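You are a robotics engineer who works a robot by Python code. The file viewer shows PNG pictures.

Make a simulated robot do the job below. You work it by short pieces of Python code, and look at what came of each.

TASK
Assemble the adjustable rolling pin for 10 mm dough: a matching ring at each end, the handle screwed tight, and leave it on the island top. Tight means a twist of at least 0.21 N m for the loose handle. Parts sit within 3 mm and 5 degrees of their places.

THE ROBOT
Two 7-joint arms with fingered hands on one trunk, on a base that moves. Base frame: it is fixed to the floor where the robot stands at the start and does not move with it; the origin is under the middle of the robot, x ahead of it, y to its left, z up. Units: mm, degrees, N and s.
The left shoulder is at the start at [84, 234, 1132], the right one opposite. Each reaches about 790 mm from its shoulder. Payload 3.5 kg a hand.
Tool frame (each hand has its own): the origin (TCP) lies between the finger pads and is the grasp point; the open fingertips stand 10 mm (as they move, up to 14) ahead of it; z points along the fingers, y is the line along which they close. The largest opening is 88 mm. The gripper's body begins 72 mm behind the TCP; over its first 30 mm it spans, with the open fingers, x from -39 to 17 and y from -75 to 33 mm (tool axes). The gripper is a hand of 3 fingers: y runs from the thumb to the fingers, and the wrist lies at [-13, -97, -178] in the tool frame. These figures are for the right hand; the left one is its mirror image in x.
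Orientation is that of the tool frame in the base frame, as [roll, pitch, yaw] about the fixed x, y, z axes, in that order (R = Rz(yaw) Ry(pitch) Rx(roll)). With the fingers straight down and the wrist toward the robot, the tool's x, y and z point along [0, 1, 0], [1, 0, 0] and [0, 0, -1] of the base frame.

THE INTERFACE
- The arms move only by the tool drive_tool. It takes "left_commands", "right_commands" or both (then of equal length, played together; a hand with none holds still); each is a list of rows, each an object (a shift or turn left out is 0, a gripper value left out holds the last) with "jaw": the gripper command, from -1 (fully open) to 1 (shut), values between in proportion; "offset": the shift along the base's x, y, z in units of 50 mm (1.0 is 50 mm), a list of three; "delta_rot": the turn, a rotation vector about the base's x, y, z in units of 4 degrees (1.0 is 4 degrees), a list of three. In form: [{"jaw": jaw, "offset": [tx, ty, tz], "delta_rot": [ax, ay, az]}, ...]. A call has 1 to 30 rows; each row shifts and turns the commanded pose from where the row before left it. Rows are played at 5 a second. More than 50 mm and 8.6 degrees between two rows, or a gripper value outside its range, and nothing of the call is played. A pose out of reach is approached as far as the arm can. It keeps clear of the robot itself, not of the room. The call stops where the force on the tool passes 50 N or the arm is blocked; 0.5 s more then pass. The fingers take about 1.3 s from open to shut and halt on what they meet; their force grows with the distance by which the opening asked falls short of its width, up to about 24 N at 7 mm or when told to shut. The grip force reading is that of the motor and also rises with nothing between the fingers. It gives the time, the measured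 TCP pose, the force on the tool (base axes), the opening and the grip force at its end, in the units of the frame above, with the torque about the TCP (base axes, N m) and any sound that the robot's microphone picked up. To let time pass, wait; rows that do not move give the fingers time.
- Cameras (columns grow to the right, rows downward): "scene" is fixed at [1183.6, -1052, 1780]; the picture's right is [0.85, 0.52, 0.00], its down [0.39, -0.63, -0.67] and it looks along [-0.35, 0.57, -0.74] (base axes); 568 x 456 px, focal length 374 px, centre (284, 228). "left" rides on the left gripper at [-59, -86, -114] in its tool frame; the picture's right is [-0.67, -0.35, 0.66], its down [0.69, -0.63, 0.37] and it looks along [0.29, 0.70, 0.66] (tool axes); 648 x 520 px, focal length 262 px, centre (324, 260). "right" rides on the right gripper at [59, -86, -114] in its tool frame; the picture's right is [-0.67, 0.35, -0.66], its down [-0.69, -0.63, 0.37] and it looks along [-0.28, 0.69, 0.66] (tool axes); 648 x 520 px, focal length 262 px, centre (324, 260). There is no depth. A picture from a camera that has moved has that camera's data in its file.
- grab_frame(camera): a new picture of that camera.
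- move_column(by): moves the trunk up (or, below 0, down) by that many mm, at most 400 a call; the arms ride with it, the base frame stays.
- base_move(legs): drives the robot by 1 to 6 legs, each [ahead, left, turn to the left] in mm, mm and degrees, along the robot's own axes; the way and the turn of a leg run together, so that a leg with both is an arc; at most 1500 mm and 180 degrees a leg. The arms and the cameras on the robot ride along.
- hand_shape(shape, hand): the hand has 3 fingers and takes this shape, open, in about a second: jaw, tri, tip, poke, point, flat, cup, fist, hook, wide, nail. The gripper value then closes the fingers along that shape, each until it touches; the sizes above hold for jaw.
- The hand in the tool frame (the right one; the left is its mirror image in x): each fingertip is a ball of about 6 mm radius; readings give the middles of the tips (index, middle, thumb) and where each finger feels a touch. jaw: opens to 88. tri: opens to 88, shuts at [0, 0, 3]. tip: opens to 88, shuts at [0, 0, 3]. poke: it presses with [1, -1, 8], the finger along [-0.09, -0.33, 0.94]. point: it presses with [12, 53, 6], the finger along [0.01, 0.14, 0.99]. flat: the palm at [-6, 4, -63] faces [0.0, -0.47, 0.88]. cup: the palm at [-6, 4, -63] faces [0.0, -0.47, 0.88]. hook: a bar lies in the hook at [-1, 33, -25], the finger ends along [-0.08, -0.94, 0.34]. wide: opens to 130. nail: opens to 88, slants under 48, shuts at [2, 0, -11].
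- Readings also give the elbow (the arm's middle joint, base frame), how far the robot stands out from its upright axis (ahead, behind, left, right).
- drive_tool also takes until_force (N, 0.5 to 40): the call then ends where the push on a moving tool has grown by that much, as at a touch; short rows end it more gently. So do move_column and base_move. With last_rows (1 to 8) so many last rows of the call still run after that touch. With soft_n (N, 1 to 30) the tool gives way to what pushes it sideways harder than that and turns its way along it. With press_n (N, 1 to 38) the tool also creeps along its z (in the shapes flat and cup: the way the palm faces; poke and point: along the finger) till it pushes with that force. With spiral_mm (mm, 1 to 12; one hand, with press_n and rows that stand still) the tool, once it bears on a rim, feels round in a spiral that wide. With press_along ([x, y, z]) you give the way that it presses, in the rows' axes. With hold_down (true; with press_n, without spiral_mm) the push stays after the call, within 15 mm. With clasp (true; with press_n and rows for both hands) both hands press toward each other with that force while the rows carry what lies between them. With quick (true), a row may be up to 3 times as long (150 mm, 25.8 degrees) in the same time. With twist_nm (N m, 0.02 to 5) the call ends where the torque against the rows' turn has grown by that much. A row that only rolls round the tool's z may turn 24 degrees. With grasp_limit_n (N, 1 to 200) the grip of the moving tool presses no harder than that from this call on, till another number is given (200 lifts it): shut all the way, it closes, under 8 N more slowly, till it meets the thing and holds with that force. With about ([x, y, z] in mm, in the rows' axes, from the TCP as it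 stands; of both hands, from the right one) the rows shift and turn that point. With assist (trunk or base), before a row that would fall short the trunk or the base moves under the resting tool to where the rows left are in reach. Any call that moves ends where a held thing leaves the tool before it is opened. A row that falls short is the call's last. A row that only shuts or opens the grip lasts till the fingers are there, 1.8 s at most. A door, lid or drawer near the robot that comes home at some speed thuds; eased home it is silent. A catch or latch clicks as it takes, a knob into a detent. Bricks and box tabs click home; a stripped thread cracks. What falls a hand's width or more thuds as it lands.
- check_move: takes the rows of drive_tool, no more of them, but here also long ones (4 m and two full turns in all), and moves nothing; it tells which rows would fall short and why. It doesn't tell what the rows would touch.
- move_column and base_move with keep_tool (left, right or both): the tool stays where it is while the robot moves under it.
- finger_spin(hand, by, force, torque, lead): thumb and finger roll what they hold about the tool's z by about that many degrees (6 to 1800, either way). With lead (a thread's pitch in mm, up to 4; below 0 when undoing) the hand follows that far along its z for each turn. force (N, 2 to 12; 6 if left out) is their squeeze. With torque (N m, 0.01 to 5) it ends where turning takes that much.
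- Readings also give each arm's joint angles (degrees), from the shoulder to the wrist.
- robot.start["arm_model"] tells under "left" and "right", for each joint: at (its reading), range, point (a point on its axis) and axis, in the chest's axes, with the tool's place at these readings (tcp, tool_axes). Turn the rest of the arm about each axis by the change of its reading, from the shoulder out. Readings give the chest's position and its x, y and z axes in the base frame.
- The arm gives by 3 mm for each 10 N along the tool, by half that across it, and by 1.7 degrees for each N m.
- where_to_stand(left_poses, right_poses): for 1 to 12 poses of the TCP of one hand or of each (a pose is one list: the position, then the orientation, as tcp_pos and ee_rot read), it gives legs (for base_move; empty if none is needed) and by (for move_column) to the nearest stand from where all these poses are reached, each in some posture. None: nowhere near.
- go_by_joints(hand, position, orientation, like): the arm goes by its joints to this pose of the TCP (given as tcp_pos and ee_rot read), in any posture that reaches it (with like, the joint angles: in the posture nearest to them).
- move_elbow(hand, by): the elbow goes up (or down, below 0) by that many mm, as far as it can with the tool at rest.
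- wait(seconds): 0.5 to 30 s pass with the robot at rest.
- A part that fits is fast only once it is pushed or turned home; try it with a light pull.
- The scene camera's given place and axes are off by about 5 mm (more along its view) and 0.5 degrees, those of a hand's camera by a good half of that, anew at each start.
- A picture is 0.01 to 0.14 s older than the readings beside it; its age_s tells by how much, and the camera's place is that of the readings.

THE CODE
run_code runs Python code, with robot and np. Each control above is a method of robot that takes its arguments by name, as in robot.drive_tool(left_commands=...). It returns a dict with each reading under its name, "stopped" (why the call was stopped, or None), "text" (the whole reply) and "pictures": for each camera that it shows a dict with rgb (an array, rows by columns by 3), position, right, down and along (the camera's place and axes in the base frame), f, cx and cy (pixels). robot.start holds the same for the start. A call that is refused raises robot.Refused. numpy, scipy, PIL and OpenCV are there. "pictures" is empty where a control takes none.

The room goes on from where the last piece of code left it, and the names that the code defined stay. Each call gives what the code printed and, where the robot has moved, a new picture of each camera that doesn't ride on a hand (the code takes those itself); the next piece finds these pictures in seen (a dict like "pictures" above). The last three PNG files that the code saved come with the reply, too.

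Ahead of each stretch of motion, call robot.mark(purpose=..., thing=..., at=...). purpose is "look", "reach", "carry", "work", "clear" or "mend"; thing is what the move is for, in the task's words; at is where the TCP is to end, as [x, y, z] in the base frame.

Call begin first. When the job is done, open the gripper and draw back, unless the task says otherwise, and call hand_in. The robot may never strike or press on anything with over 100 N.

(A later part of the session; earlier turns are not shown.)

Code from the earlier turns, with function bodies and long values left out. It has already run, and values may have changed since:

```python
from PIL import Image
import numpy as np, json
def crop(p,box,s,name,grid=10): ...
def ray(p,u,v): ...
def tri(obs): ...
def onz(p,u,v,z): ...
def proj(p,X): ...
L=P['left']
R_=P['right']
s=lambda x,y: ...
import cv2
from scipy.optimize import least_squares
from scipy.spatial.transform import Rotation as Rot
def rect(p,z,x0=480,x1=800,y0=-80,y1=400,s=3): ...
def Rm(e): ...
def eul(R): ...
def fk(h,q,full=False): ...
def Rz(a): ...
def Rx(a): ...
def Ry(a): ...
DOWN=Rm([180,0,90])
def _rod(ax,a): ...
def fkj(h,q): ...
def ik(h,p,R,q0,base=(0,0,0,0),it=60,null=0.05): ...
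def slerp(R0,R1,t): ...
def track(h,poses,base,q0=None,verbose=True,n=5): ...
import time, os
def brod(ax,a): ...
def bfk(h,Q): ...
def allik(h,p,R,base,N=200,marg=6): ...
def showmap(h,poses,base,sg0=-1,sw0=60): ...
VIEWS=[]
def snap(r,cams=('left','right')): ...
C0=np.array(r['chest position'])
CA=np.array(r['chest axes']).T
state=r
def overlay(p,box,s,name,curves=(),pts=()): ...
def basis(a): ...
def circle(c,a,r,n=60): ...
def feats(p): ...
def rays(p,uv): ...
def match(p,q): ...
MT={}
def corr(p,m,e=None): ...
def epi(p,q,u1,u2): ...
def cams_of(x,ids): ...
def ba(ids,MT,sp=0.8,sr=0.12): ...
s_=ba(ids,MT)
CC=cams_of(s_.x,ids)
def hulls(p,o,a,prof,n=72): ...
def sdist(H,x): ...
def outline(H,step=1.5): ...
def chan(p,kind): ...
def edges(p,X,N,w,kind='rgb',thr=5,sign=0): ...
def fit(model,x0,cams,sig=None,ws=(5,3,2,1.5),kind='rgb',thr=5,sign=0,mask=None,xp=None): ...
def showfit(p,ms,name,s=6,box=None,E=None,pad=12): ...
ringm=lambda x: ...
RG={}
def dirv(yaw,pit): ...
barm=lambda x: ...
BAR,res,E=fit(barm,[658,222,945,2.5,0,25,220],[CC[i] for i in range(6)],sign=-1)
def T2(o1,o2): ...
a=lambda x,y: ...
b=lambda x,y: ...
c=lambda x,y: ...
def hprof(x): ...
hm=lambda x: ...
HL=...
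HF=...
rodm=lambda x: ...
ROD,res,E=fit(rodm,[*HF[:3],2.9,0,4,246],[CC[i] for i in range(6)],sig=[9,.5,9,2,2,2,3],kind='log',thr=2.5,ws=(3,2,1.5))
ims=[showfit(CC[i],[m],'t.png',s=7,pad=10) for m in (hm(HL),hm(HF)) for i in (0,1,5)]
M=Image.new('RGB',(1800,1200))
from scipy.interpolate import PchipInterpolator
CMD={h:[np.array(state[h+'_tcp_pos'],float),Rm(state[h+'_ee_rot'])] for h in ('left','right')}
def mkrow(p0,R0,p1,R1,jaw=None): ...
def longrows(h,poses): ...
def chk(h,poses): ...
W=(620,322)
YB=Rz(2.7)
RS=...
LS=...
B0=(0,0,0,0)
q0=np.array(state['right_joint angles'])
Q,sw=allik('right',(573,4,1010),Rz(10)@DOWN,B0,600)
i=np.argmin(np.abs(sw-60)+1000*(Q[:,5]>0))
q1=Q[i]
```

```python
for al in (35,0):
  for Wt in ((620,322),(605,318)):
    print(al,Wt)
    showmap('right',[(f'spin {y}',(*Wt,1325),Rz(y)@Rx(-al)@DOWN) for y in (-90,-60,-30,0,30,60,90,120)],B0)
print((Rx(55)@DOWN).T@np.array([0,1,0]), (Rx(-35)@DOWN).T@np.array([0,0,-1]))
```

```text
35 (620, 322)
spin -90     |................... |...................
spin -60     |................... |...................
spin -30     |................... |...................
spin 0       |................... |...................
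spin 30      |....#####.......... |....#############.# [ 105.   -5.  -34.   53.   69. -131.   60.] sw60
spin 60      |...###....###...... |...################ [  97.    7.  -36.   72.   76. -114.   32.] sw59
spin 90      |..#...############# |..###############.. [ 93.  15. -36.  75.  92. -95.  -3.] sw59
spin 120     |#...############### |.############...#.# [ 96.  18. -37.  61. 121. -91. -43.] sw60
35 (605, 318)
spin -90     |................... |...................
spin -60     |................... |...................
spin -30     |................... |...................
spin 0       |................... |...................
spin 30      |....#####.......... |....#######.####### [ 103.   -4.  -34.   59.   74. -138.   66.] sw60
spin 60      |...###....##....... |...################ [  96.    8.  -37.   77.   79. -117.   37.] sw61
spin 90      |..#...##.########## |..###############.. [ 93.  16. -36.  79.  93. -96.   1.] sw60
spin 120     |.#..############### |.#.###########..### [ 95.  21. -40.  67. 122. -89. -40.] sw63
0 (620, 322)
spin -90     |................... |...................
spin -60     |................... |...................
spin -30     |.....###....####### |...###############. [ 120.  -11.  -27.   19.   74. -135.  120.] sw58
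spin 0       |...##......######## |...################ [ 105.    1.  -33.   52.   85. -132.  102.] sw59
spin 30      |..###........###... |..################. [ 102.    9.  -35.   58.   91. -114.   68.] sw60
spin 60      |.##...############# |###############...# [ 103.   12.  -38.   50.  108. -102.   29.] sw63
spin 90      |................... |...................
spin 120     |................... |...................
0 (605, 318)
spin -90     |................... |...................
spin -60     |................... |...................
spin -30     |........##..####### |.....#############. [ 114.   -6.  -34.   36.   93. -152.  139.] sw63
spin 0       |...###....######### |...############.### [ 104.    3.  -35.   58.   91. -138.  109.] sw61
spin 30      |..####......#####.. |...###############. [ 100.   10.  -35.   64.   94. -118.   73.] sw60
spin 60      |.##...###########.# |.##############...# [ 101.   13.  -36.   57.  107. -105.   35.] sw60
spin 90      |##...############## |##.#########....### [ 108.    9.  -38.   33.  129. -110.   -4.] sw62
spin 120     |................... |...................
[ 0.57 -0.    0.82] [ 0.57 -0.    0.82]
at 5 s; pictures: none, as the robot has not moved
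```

```python
JAW={'left':-1.,'right':-1.}
def jw(width): return 1-2*width/88.
def brief(r,hs=('left','right')):
    print('t',r['t'],'stopped:',r['stopped'])
    for h in hs:
        print(' ',h,'p',r[h+'_tcp_pos'],'rot',r[h+'_ee_rot'],'F',r[h+'_wrist_force'],'T',r[h+'_wrist_torque'],'w',r[h+'_gripper_width'],'gf',r[h+'_gripper_force'],'\n    q',r[h+'_joint angles'],'cmd',CMD[h][0],'tips',r[h+'_fingertips'])
    ex=[l for l in r['text'].split('\n') if not any(l.startswith(k) for k in ('t:','trunk','robot x','stands','chest'))and not any(l.startswith(h+'_'+k) for h in ('left','right') for k in ('tcp_pos','ee_rot','wrist_force:','wrist_torque:','gripper','shape','fingertips','joint','elbow'))]
    if ex: print('  >>',' | '.join(ex))
def plan(h,wps,v=38,wv=7,n=None,ease=True):
    """smooth rows through waypoints (p,R[,jaw]); v mm and wv deg per row at the fastest"""
    ps=[CMD[h][0]]+[np.array(w[0],float) for w in wps];Rs=[CMD[h][1]]+[w[1] for w in wps];js=[JAW[h]]
    for w in wps: js.append(w[2] if len(w)>2 else js[-1])
    d=[max(np.linalg.norm(ps[i+1]-ps[i])/v,np.degrees(Rot.from_matrix(Rs[i+1]@Rs[i].T).magnitude())/wv,.05) for i in range(len(wps))]
    s=np.r_[0,np.cumsum(d)];Pp=PchipInterpolator(s,np.array(ps))
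    Pr=PchipInterpolator(s,np.array([Rot.from_matrix(R@Rs[0].T).as_rotvec() for R in Rs]))
    N=n or max(1,int(np.ceil(s[-1]+(2 if ease and s[-1]>1 else 0))))
    while True:
        wgt=np.minimum(1,np.minimum(np.arange(N)+.6,N-np.arange(N)-.6+.0)/2.) if ease and N>2 else np.ones(N)
        u=np.cumsum(wgt)/wgt.sum()*s[-1]
        P_=[ps[0]]+list(Pp(u));R_s=[Rs[0]]+[Rot.from_rotvec(x).as_matrix()@Rs[0] for x in Pr(u)];J=np.interp(u,s,js)
        rows=[mkrow(P_[i],R_s[i],P_[i+1],R_s[i+1],J[i]) for i in range(N)]
        if max(np.linalg.norm(x['offset']) for x in rows)<.99 and max(np.linalg.norm(x['delta_rot']) for x in rows)<2.13: break
        N+=1
    return rows,(ps[-1],Rs[-1],js[-1])
LOG=[]
def move(left=None,right=None,v=38,wv=7,hold=0,ease=True,show=True,**kw):
    global state
    W_={h:w for h,w in (('left',left),('right',right)) if w}
    N=max(len(plan(h,w,v,wv,ease=ease)[0]) for h,w in W_.items())
    pl={h:plan(h,w,v,wv,N,ease) for h,w in W_.items()}
    r=robot.drive_tool(**{h+'_commands':pl[h][0]+[{'jaw':pl[h][1][2]}]*hold for h in pl},**kw);state=r;LOG.append(r)
    for h in pl:
        JAW[h]=pl[h][1][2]
        CMD[h]=[pl[h][1][0],pl[h][1][1]] if not r['stopped'] and not any(k in kw for k in ('press_n','soft_n')) else [np.array(r[h+'_tcp_pos'],float),Rm(r[h+'_ee_rot'])]
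    if show: brief(r,tuple(pl))
    return r
def sync(h): CMD[h]=[np.array(state[h+'_tcp_pos'],float),Rm(state[h+'_ee_rot'])]
def big(p,name,s=2): Image.fromarray(p['rgb']).resize((p['rgb'].shape[1]*s,p['rgb'].shape[0]*s),Image.BICUBIC).save(name)
RY1=Rz(10)@DOWN
robot.mark(purpose='reach',thing='first 10 mm ring',at=[573,4,936])
state=robot.go_by_joints(hand='right',position=[573,4,1000],orientation=eul(RY1).tolist(),like=q1.tolist())
CMD['right']=[np.array([573,4,1000.]),RY1];brief(state,('right',))
vr=snap(state,('right',))[0];big(vr,'b.png')
RL=YB@Ry(8)@DOWN;GL=np.array([719.5,255,948.])
robot.mark(purpose='reach',thing='fixed handle with the rod',at=GL.tolist())
move(left=[(GL-RL[:,2]*60,RL,jw(42))])
vl=snap(state,('left',))[0];big(vl,'a.png')
```

```text
t 8.8 stopped: None
  right p [574.6, 5.0, 1000.2] rot [180.0, 0.1, 99.9] F [-0.2, 0.2, -0.1] T [0.0, -0.02, -0.04] w 87.8 gf 0.1 
    q [33.8, 47.6, -33.9, 115.3, 63.3, -93.9, 70.5] cmd [ 573.    4. 1000.] tips [[5.3, 48.9, 1.6], [-9.0, 50.5, 2.5], [0.0, -50.1, 1.1]]
t 12.4 stopped: None
  left p [723.4, 252.8, 1011.3] rot [-172.3, -0.2, 92.8] F [0.2, 0.0, -0.3] T [0.03, 0.02, -0.02] w 41.3 gf 0.1 
    q [79.0, 23.2, -71.1, 56.1, 79.0, -78.9, 79.2] cmd [ 727.84  255.39 1007.42] tips [[-4.7, 26.8, 3.7], [8.5, 27.1, 2.9], [0.4, -27.6, 3.1]]
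  >> left joints allow a turn about the tool's z of: [60.0, -40.0]
at 12 s; pictures: scene, b.png, a.png
```

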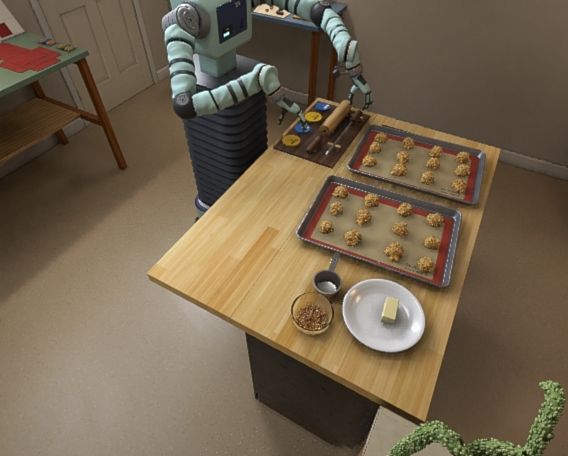

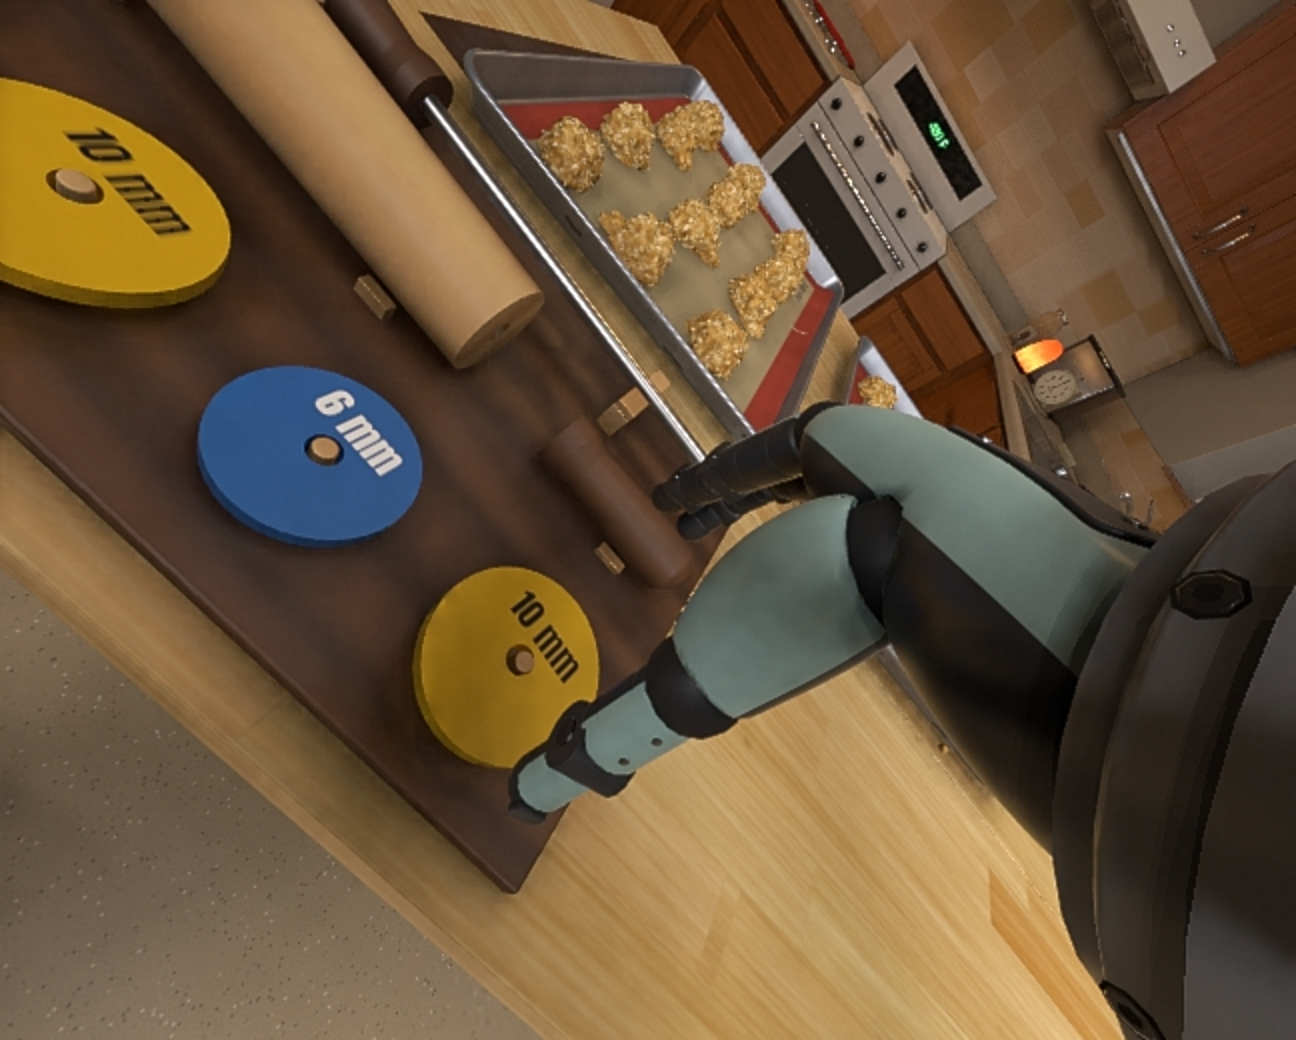

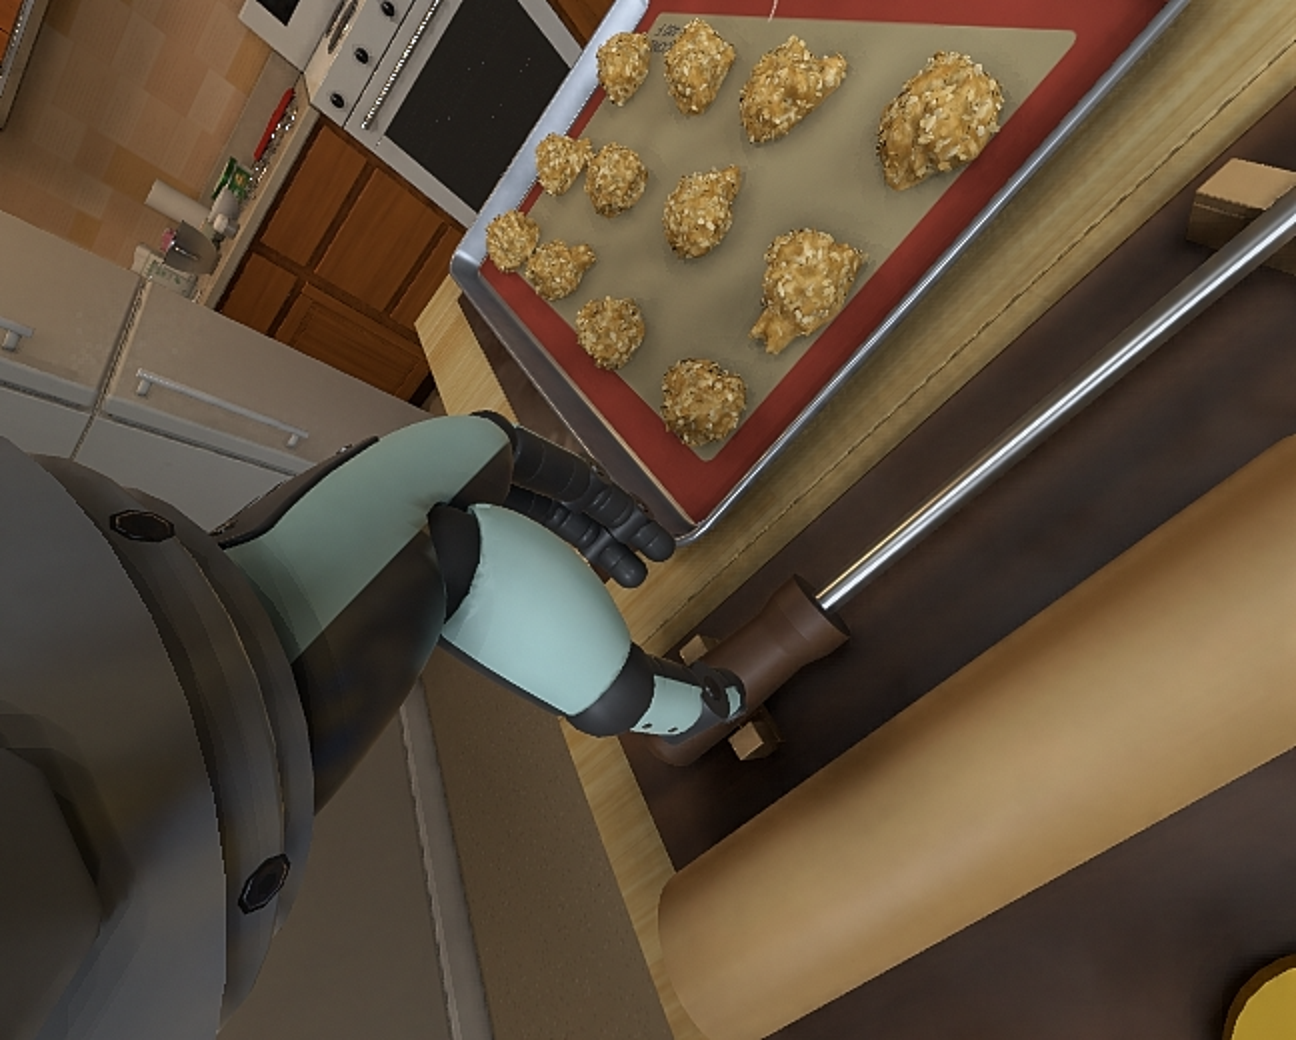

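```python
print(state['text'])
MOUNT={'left':np.array([-59,-86,-114.]),'right':np.array([59,-86,-114.])}
def camtcp(p): return p['position']-p['R']@MOUNT[p['cam']]
def fktcp(r,h):
    pp,Rt=fk(h,r[h+'_joint angles']);A=np.array(r['chest axes']).T;return A@pp+r['chest position']
for p in VIEWS: print(p['id'],p['cam'],p['tcp'],camtcp(p))
print(fktcp(state,'left'),fktcp(state,'right'))
crop(seen['scene'],(320,40,400,140),12,'a.png')
v=snap(state,('right',))[0];crop(v,(100,0,300,120),6,'b.png');print(v['position'],vr['position'])
crop(vl,(280,240,440,400),8,'c.png')
```

```text
t: 12.4
left_tcp_pos: [723.4, 252.8, 1011.3]
left_ee_rot: [-172.3, -0.2, 92.8]
left_wrist_force: [0.2, 0.0, -0.3]
left_wrist_torque: [0.03, 0.02, -0.02]
left_gripper_width: 41.3
left_gripper_force: 0.1
left_shape: jaw
left_fingertips: [[-4.7, 26.8, 3.7], [8.5, 27.1, 2.9], [0.4, -27.6, 3.1]]
left_joint angles: [79.0, 23.2, -71.1, 56.1, 79.0, -78.9, 79.2]
left_elbow: [436.5, 455.3, 1235.0]
right_tcp_pos: [572.5, 2.9, 1000.0]
right_ee_rot: [180.0, 0.1, 99.9]
right_wrist_force: [0.1, -0.8, 0.5]
right_wrist_torque: [0.0, 0.0, 0.05]
right_gripper_width: 87.8
right_gripper_force: 0.0
right_shape: jaw
right_fingertips: [[5.3, 48.9, 1.6], [-9.0, 50.5, 2.5], [0.0, -50.1, 1.1]]
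right_joint angles: [33.7, 47.7, -33.8, 115.7, 63.3, -94.0, 70.7]
right_elbow: [289.0, -232.3, 1115.2]
left joints allow a turn about the tool's z of: [60.0, -40.0]
trunk travel left (down, up): [-349.0, 106.0]
robot x, y, heading: [96.3, 198.3, -0.0]
stands out: [684.0, 258.0, 320.0, 511.0]
chest position: [81.9, 200.6, 1275.1]
chest axes: [[0.9994, -0.006, -0.0337], [0.006, 1.0, 0.0008], [0.0337, -0.001, 0.9994]]
0 left [ 497.4  259.5 1155.5] [ 498.    259.75 1154.5 ]
1 right [ 429.9 -118.  1230.6] [ 430.8  -119.2  1230.85]
2 left [ 498.5  258.9 1304. ] [ 499.8   260.05 1304.15]
3 right [ 432.2 -118.5 1379.3] [ 432.1  -119.25 1378.85]
4 left [ 599.7  459.  1304.7] [ 600.01  461.85 1304.54]
5 right [ 529.6   82.3 1380. ] [ 529.59   82.1  1379.95]
6 right [ 574.6    5.  1000.2] [572.9    2.87 999.7 ]
7 left [ 723.4  252.8 1011.3] [ 725.36  253.68 1010.21]
[ 722.48  253.09 1013.96] [ 570.22    3.33 1002.98]
[ 477.9   45.3 1113.6] [ 478.    46.4 1113.6]
at 12 s; pictures: a.png, b.png, c.png
```

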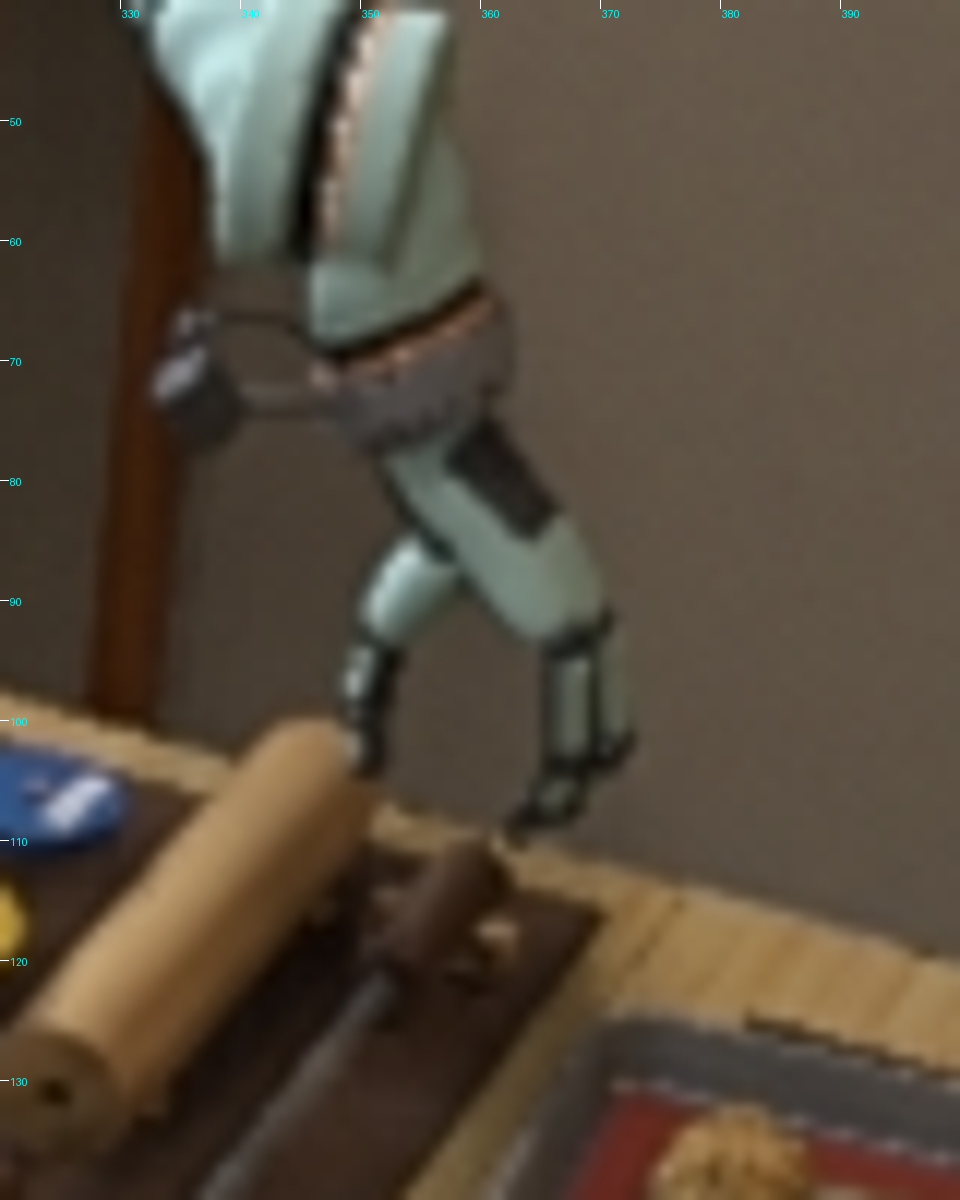

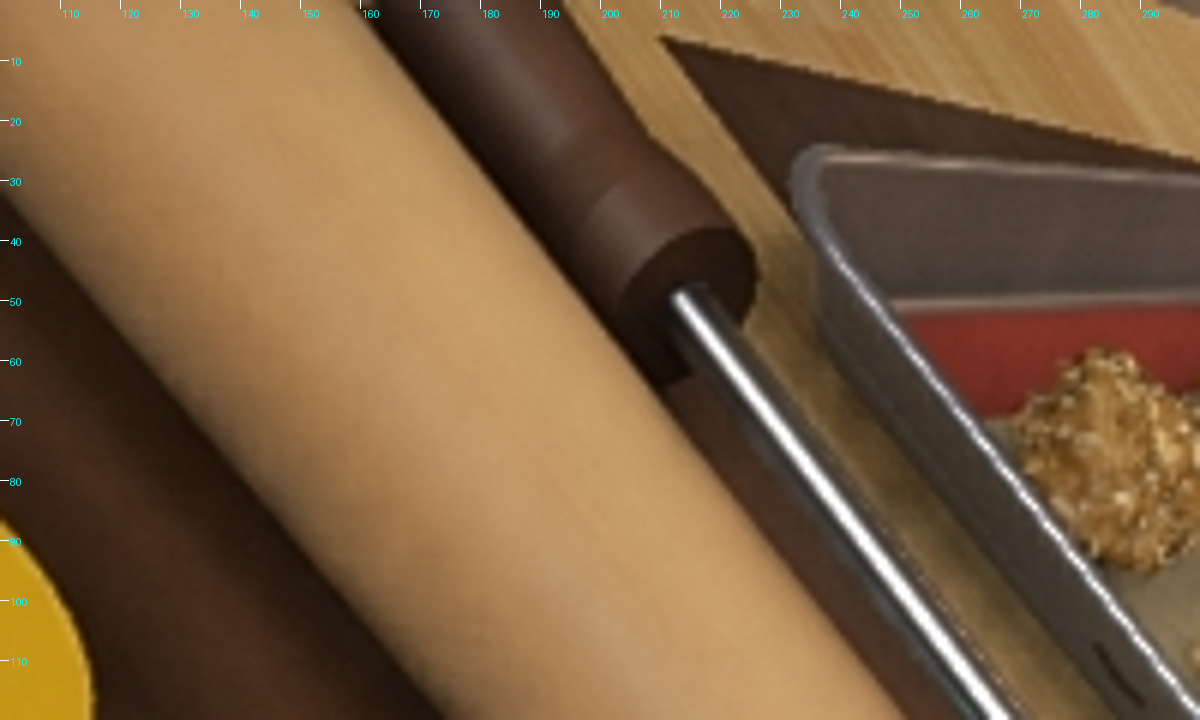

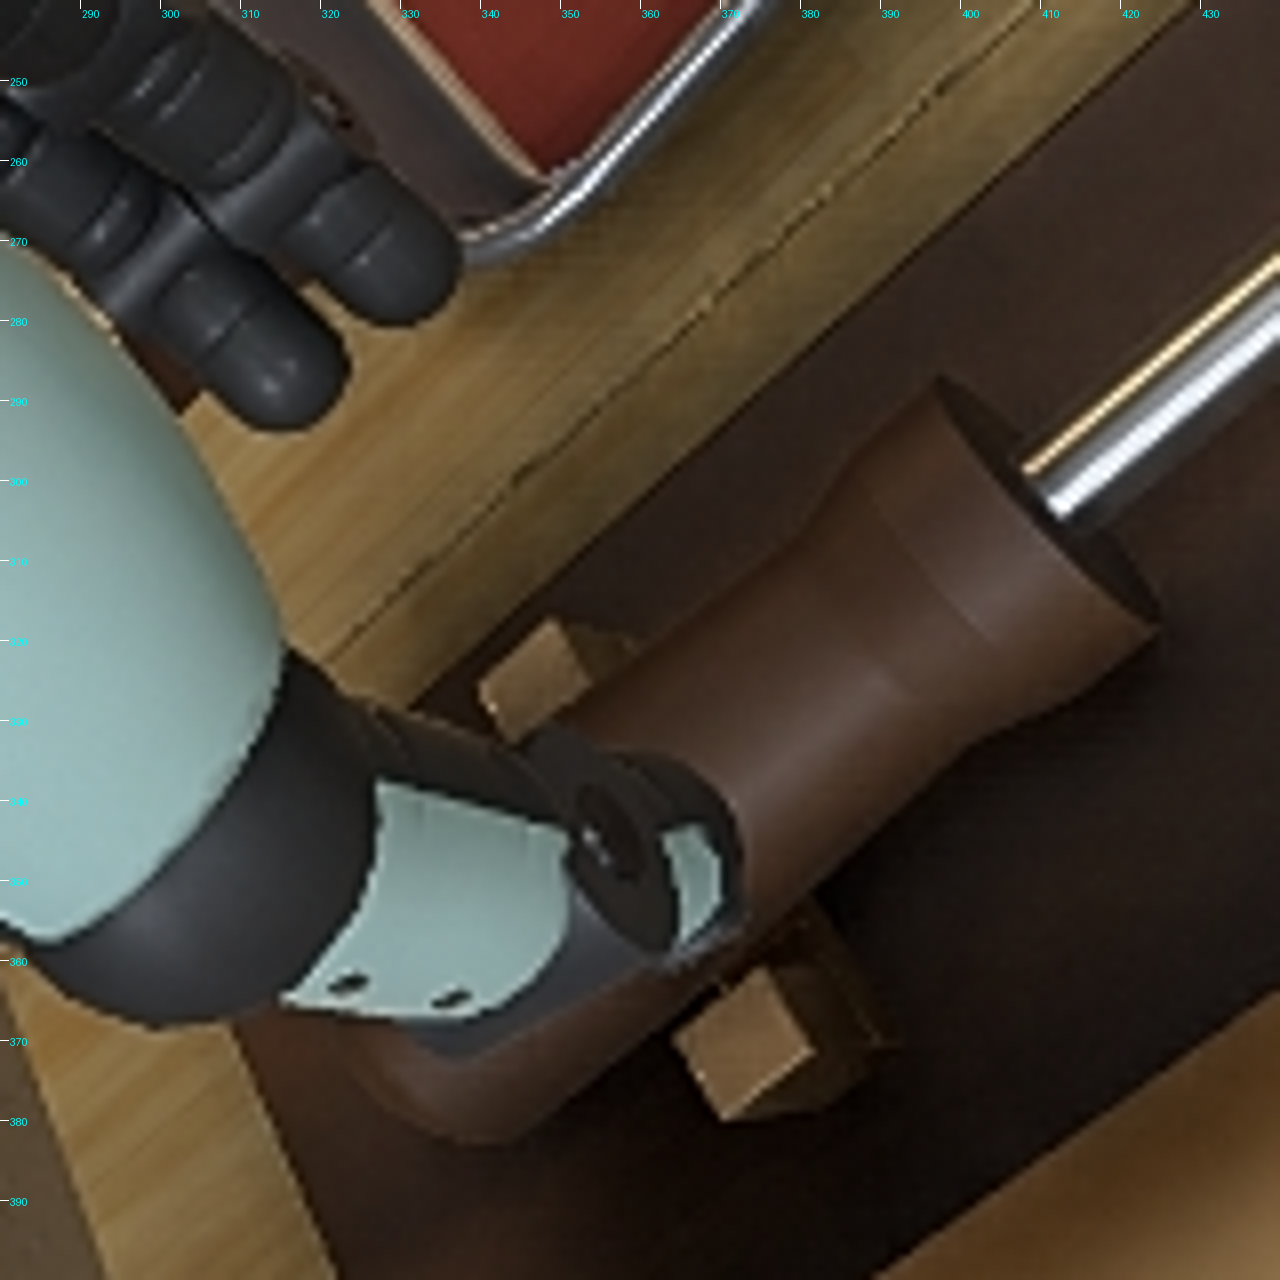

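```python
def camR(p):
    U,_,Vt=np.linalg.svd(np.array([p['right'],p['down'],p['along']]).T);return U@Vt
RMOUNT={h:Rot.from_matrix([p['R'].T@camR(p) for p in VIEWS if p['cam']==h]).mean().as_matrix() for h in ('left','right')}
def nomtool(p):
    h=p['cam'];R=slerp(camR(p)@RMOUNT[h].T,p['R'],.5);return .6*(p['position']-R@MOUNT[h])+.4*p['tcp'],R
def camat(p,tp,tR,m):
    h=p['cam'];Rc=tR@Rot.from_rotvec(np.radians(m[3:])).as_matrix()@RMOUNT[h]
    return dict(rgb=p['rgb'],id=p['id'],cam=h,f=p['f'],cx=p['cx'],cy=p['cy'],position=tp+tR@(MOUNT[h]+m[:3]),right=Rc[:,0],down=Rc[:,1],along=Rc[:,2],tcp=tp,R=tR)
def vcam(p,m,e=np.zeros(6)):
    if 'nt' not in p: p['nt']=nomtool(p)
    tp,tR=p['nt'];return camat(p,tp+e[:3],Rot.from_rotvec(np.radians(e[3:])).as_matrix()@tR,m)
# world parameters
def world(w):
    zr,tr,yaw,zb=w[:4];o={}
    for k,(nm,r) in enumerate((('Y1',35),('Y2',35),('B1',31),('B2',31))): o[nm]=([*w[4+2*k:6+2*k],zr],[0,0,1],[(-tr/2,r),(tr/2,r)])
    o['BAR']=([*w[12:14],zb],dirv(yaw,0),[(-110,25),(110,25)])
    o['HL']=(w[14:17],dirv(w[17],w[18]),hprof(w[24:28]))
    o['HF']=(w[19:22],dirv(w[22]+180,w[23]),hprof(w[24:28]))
    return o
w0=np.r_[935.4,6.5,2.9,947.2,*[RG[k][:2] for k in ('Y1','Y2','B1','B2')],BAR[:2],HL[:5],720.5,230.5,948,2.9,0,14,11.6,13.7,90]
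KIND={'Y1':('yel',-1,5),'Y2':('yel',-1,5),'B1':('blue',-1,5),'B2':('blue',-1,5),'BAR':('rgb',-1,5),'HL':('log',0,2.5),'HF':('log',0,2.5)}
def handmask(p,X):
    u=X[:,0] if p['cam']=='right' else 648-X[:,0]
    poly=np.array([(648,225),(560,255),(420,195),(325,235),(300,260),(300,300),(270,335),(245,385),(250,420),(320,410),(440,335),(530,430),(540,520),(648,520)],'f4')
    return np.array([cv2.pointPolygonTest(poly,(float(a),float(b)),False)<0 for a,b in zip(u,X[:,1])],bool)
def infront(p,m): 
    a=np.array(m[1],float);return min(((np.array(m[0])+a*s-p['position'])@p['along'])-r for s,r in m[2])>15
def joint(ids,m0,e0,w0,objs,ws=(4,2,1.5),MTs=None,mprior=None,fixw=False):
    x=np.r_[m0,np.concatenate([e0.get(i,np.zeros(6)) for i in ids]),w0];nv=len(ids)
    def unpack(x):
        mm={'left':x[:6],'right':x[6:12]}
        return {i:vcam(VIEWS[i],mm[VIEWS[i]['cam']],x[12+6*k:18+6*k]) for k,i in enumerate(ids)},world(x[12+6*nv:])
    for w in ws:
        C,O=unpack(x);E={}
        for i in ids:
            for nm in objs(i):
                if not infront(C[i],O[nm]): continue
                X,N=outline(hulls(C[i],*O[nm]),3);k=handmask(C[i],X)
                e=edges(C[i],X[k],N[k],w,KIND[nm][0],KIND[nm][2],KIND[nm][1])
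                if len(e)>5: E[i,nm]=e
        cache={}
        def f(x):
            C,O=unpack(x);o=[]
            for (i,nm),e in E.items():
                key=(i,nm,C[i]['position'].tobytes(),C[i]['along'].tobytes(),C[i]['right'].tobytes(),repr(np.r_[O[nm][0],O[nm][1],np.ravel(O[nm][2])].tobytes()))
                if key not in cache:
                    d=sdist(hulls(C[i],*O[nm]),e)/(.2*w);cache[key]=np.sign(d)*np.sqrt(np.log1p(d**2))*(.5 if nm[0]!='H' else .35)
                o.append(cache[key])
            for (i,j),(u1,u2) in (MTs or {}).items():
                if len(u1) and i in C and j in C:
                    d=epi(C[i],C[j],u1,u2)/0.3;o.append(np.sign(d)*np.sqrt(np.log1p(d**2))*.7)
            o+=[x[:12]/np.tile([2,2,2,.25,.25,.25],2),x[12:12+6*nv]/np.tile([.6]*3+[.1]*3,nv),(x[12+6*nv:]-w0)/3]
            return np.concatenate(o)
        s=least_squares(f,x,max_nfev=12);x=s.x
    C,O=unpack(x)
    print('res',{k:round(float(np.median(np.abs(sdist(hulls(C[k[0]],*O[k[1]]),e)))),2) for k,e in E.items() if k[0]>=ids[-3]})
    print('sd',np.sqrt(np.diag(np.linalg.inv(s.jac.T@s.jac)))[:12])
    return x[:12],{i:x[12+6*k:18+6*k] for k,i in enumerate(ids)},x[12+6*nv:],C,O
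for j in (6,7):
    for i in range(j): MT[i,j]=match(VIEWS[i],VIEWS[j])
m0=np.r_[RMOUNT['left']@s_.x[:3],RMOUNT['left']@s_.x[3:6],RMOUNT['right']@s_.x[6:9],RMOUNT['right']@s_.x[9:12]]
t0=time.time()
MM,EE,WW,CC,OO=joint(list(range(8)),m0,{},w0,lambda i:list(KIND),ws=(5,2.5,1.5),MTs=MT)
print(time.time()-t0,'mount',MM);print(EE);print(WW)
for i in (6,7): print(i,CC[i]['tcp'],eul(CC[i]['R']))
showfit(CC[6],[OO[k] for k in OO],'a.png',box=(0,0,380,400),s=4);showfit(CC[7],[OO[k] for k in ('HF','BAR')],'b.png',box=(300,200,648,520),s=4)
```

```text
res {(5, 'Y1'): 0.1, (5, 'Y2'): 0.09, (5, 'B1'): 0.13, (5, 'B2'): 0.09, (5, 'BAR'): 0.14, (5, 'HL'): 1.03, (5, 'HF'): 0.32, (6, 'Y1'): 0.09, (6, 'Y2'): 0.11, (6, 'B1'): 0.1, (6, 'BAR'): 0.13, (6, 'HL'): 0.2, (6, 'HF'): 0.29, (7, 'Y2'): 0.12, (7, 'BAR'): 0.05, (7, 'HF'): 0.17}
sd [0.95 0.95 1.06 0.08 0.07 0.1  0.97 1.   1.07 0.08 0.06 0.1 ]
66.88214588165283 mount [ 2.71 -1.19 -3.39 -0.03 -0.25  0.19 -1.66  1.27  2.32  0.01 -0.07 -0.28]
{0: array([ 0.  , -0.24,  0.93, -0.06,  0.02,  0.03]), 1: array([-0.08, -0.17,  0.15, -0.  ,  0.  ,  0.01]), 2: array([-0.72, -0.26,  0.43,  0.04, -0.02, -0.06]), 3: array([-0.91, -0.58, -0.22,  0.02, -0.  ,  0.01]), 4: array([ 0.26,  0.16, -0.51, -0.02,  0.01, -0.01]), 5: array([ 1.01,  0.46, -0.21,  0.01,  0.02,  0.08]), 6: array([ 0.08,  0.15,  0.08, -0.03, -0.02, -0.06]), 7: array([ 0.24,  0.59, -0.59, -0.02, -0.01, -0.  ])}
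[935.35   6.93   2.66 948.35 572.77   3.61 563.45 195.42 568.45  99.14 559.45 292.98 654.57 222.26 660.98  62.55 938.36   2.75  -0.69 722.75 230.37 945.49
   2.95   0.72  14.61  12.04  14.9   89.66]
6 [573.66   3.86 999.99] [179.98   0.14  99.84]
7 [ 724.8   253.99 1010.08] [-172.32   -0.2    92.86]
at 12 s; pictures: a.png, b.png
```

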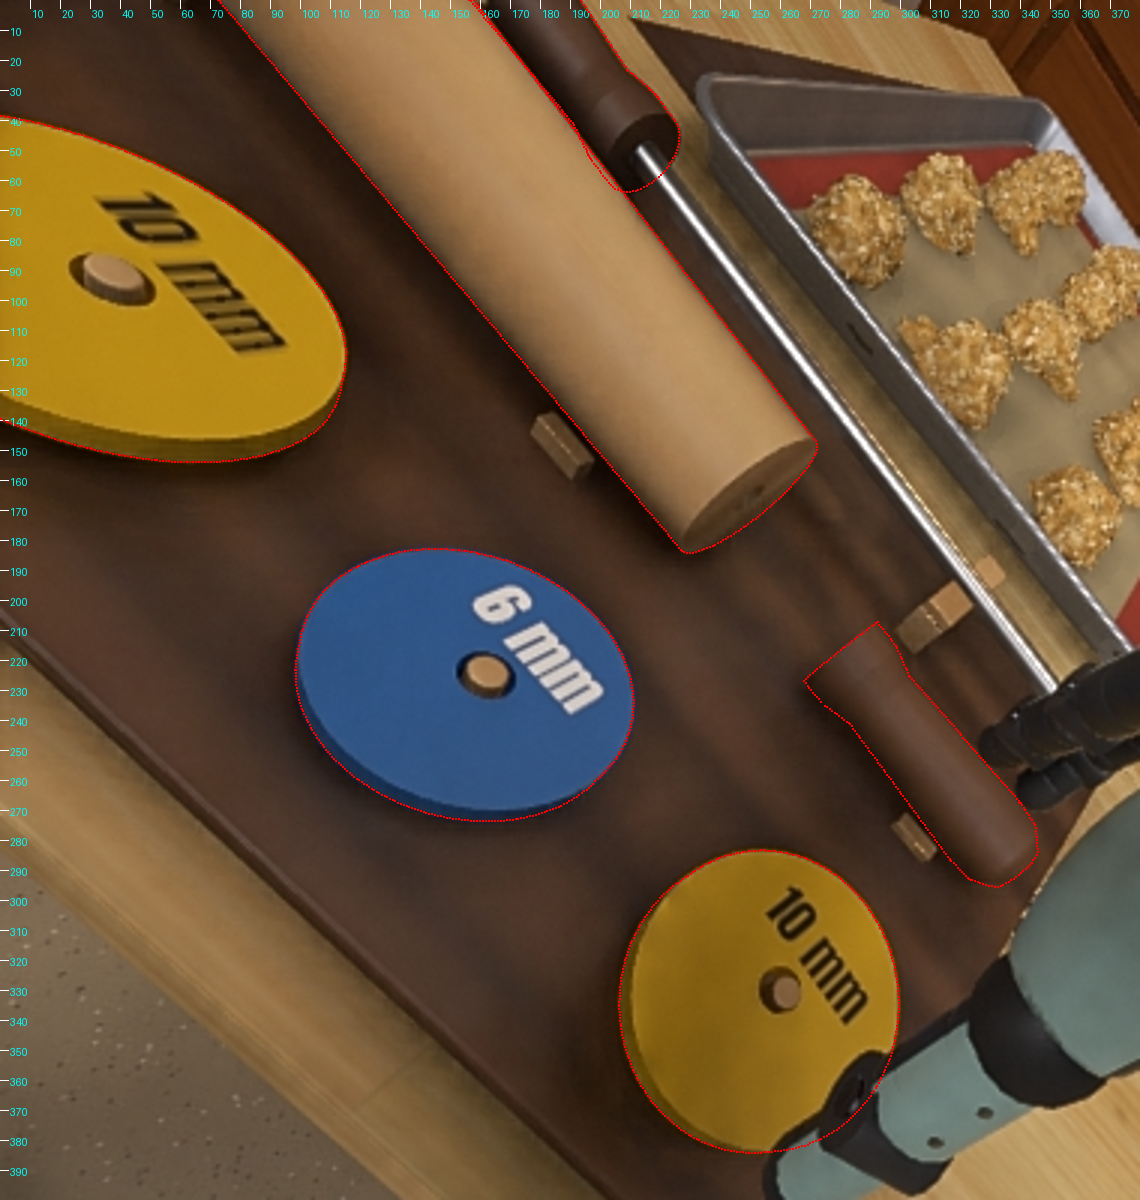

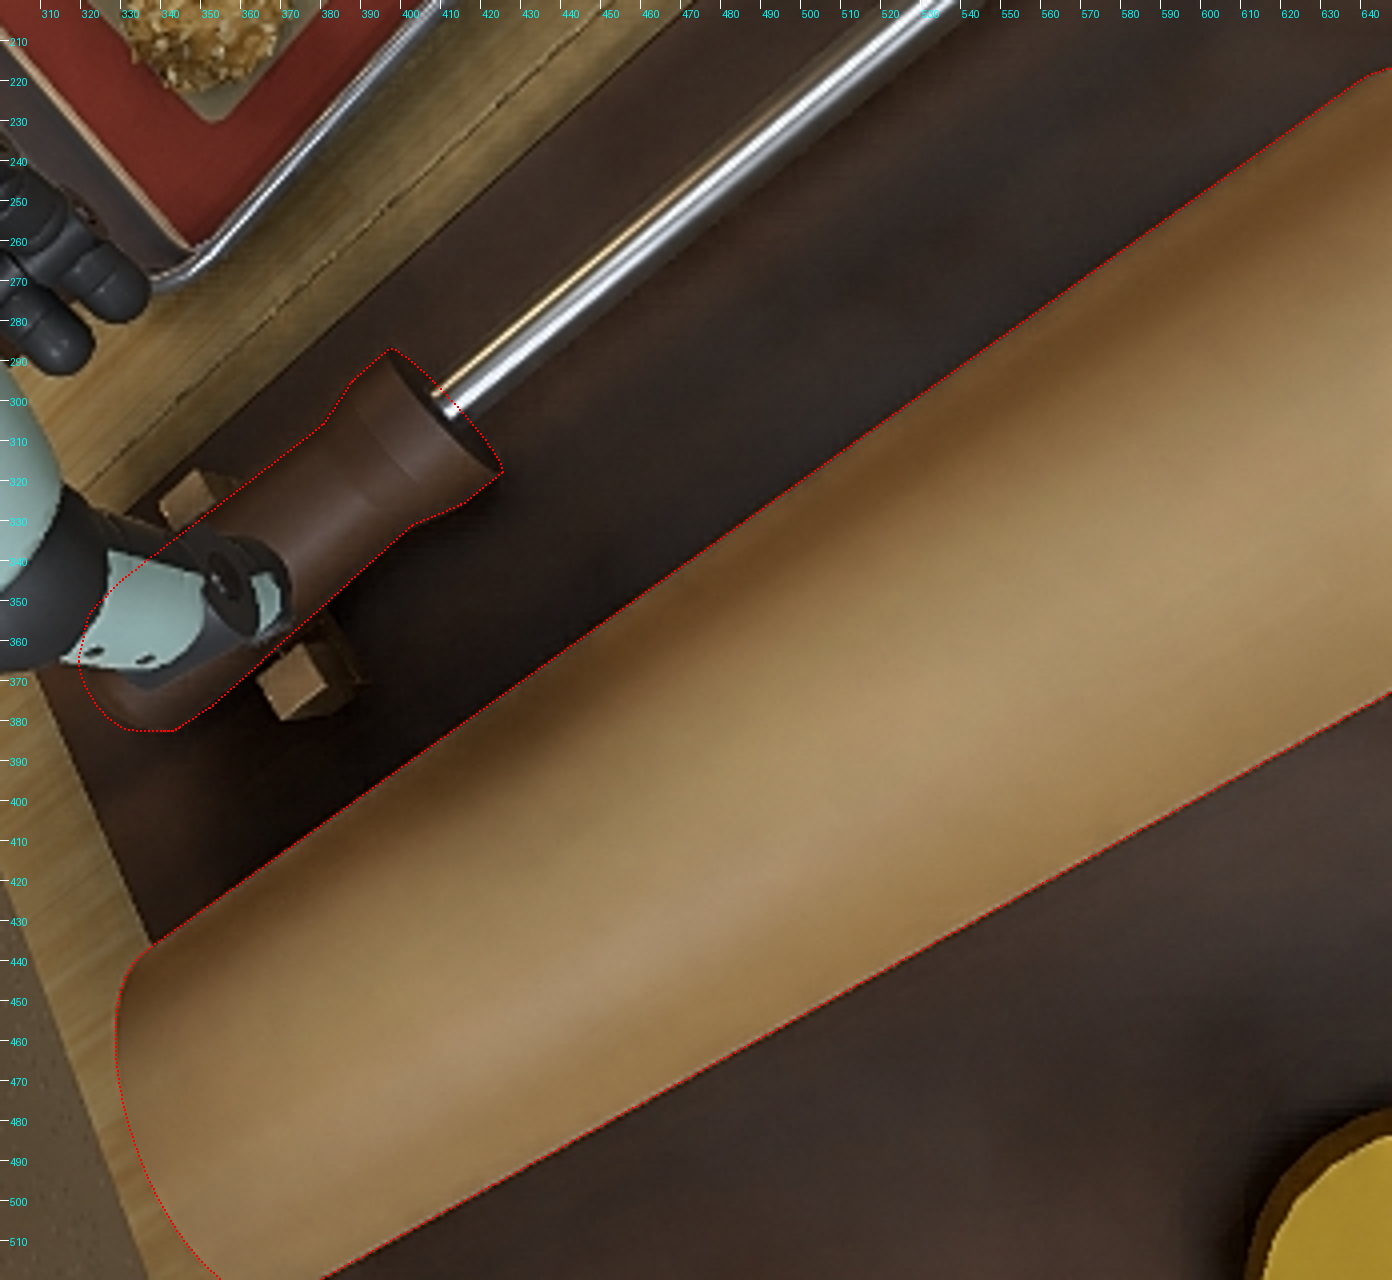

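```python
TIPS={'L88':robot.start['left_fingertips'],'R88':robot.start['right_fingertips'],'L41':state['left_fingertips']}
ims=[]
for p,T,boxes in ((CC[4],TIPS['L88'],[(285,230,335,280),(355,365,405,415)]),(CC[5],TIPS['R88'],[(313,230,363,280),(243,365,293,415)]),(CC[7],TIPS['L41'],[(297,252,347,302),(335,320,385,370)])):
    T=[p['tcp']+p['R']@np.array(t) for t in T]
    for bx in boxes: ims.append(overlay(p,bx,10,'t.png',[circle(t,t-p['position'],5.5,120) for t in T],T))
M=Image.new('RGB',(1500,1000))
for i,im in enumerate(ims): M.paste(im,((i//2)*500,(i%2)*500))
M.save('a.png');os.remove('t.png')
```

```text
at 12 s; pictures: a.png
```

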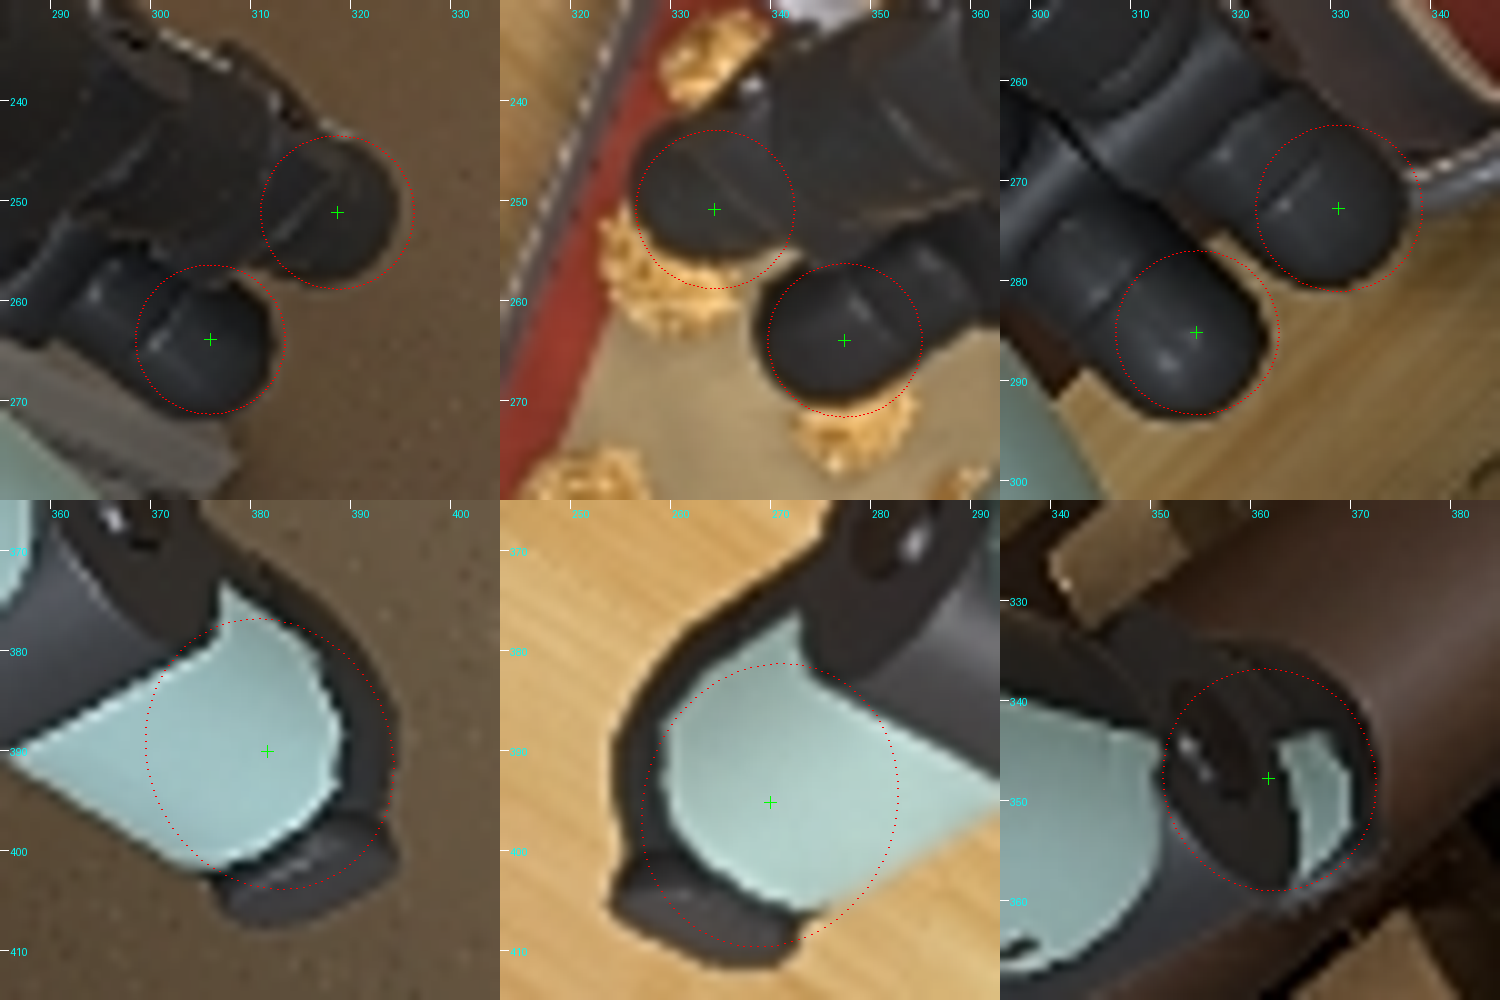

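```python
CMD['left']=[CC[7]['tcp'].copy(),CC[7]['R'].copy()];CMD['right']=[np.array([573.3,3.7,1000.]),CC[6]['R'].copy()]
GL=np.array([721.5,253.7,945.5])-2*RL[:,2];GR=np.array([572.6,3.9,936.7])
robot.mark(purpose='reach',thing='fixed handle and first 10 mm ring',at=GL.tolist())
move(left=[(GL-RL[:,2]*25,RL,jw(36)),(GL,RL,jw(36))],right=[(GR+[0,0,25],RY1,jw(81)),(GR,RY1,jw(81))],v=18,hold=1)
vl,vr=snap(state)
for p,n,os_ in ((vl,'a.png',('HF','BAR')),(vr,'b.png',('Y1','B1','HL'))):
    q=vcam(p,MM[:6] if p['cam']=='left' else MM[6:]);print(q['tcp']);showfit(q,[OO[k] for k in os_],n,box=(200,180,480,420),s=4)
```

```text
t 14.2 stopped: None
  left p [723.0, 251.9, 947.0] rot [-171.8, 0.0, 92.8] F [-0.1, -0.6, -0.2] T [-0.01, -0.04, -0.02] w 35.5 gf 0.0 
    q [74.1, 18.6, -72.5, 49.1, 73.5, -71.0, 75.6] cmd [721.78 253.71 947.48] tips [[-4.9, 23.7, 3.7], [8.2, 24.1, 3.0], [-0.1, -24.9, 2.7]]
  right p [572.7, 4.3, 935.3] rot [-179.9, -0.2, 100.3] F [0.3, 0.5, -0.3] T [0.01, -0.02, -0.02] w 79.9 gf 0.1 
    q [28.5, 44.4, -37.0, 109.6, 52.8, -83.3, 64.6] cmd [572.6   3.9 936.7] tips [[4.7, 46.7, 3.0], [-8.7, 46.8, 2.8], [0.0, -46.8, 2.2]]
  >> left joints allow a turn about the tool's z of: [50.0, -30.0] | right joints allow a turn about the tool's z of: [100.0, -280.0]
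[723.35 252.86 947.03]
[572.78   3.   935.19]
at 14 s; pictures: scene, a.png, b.png
```

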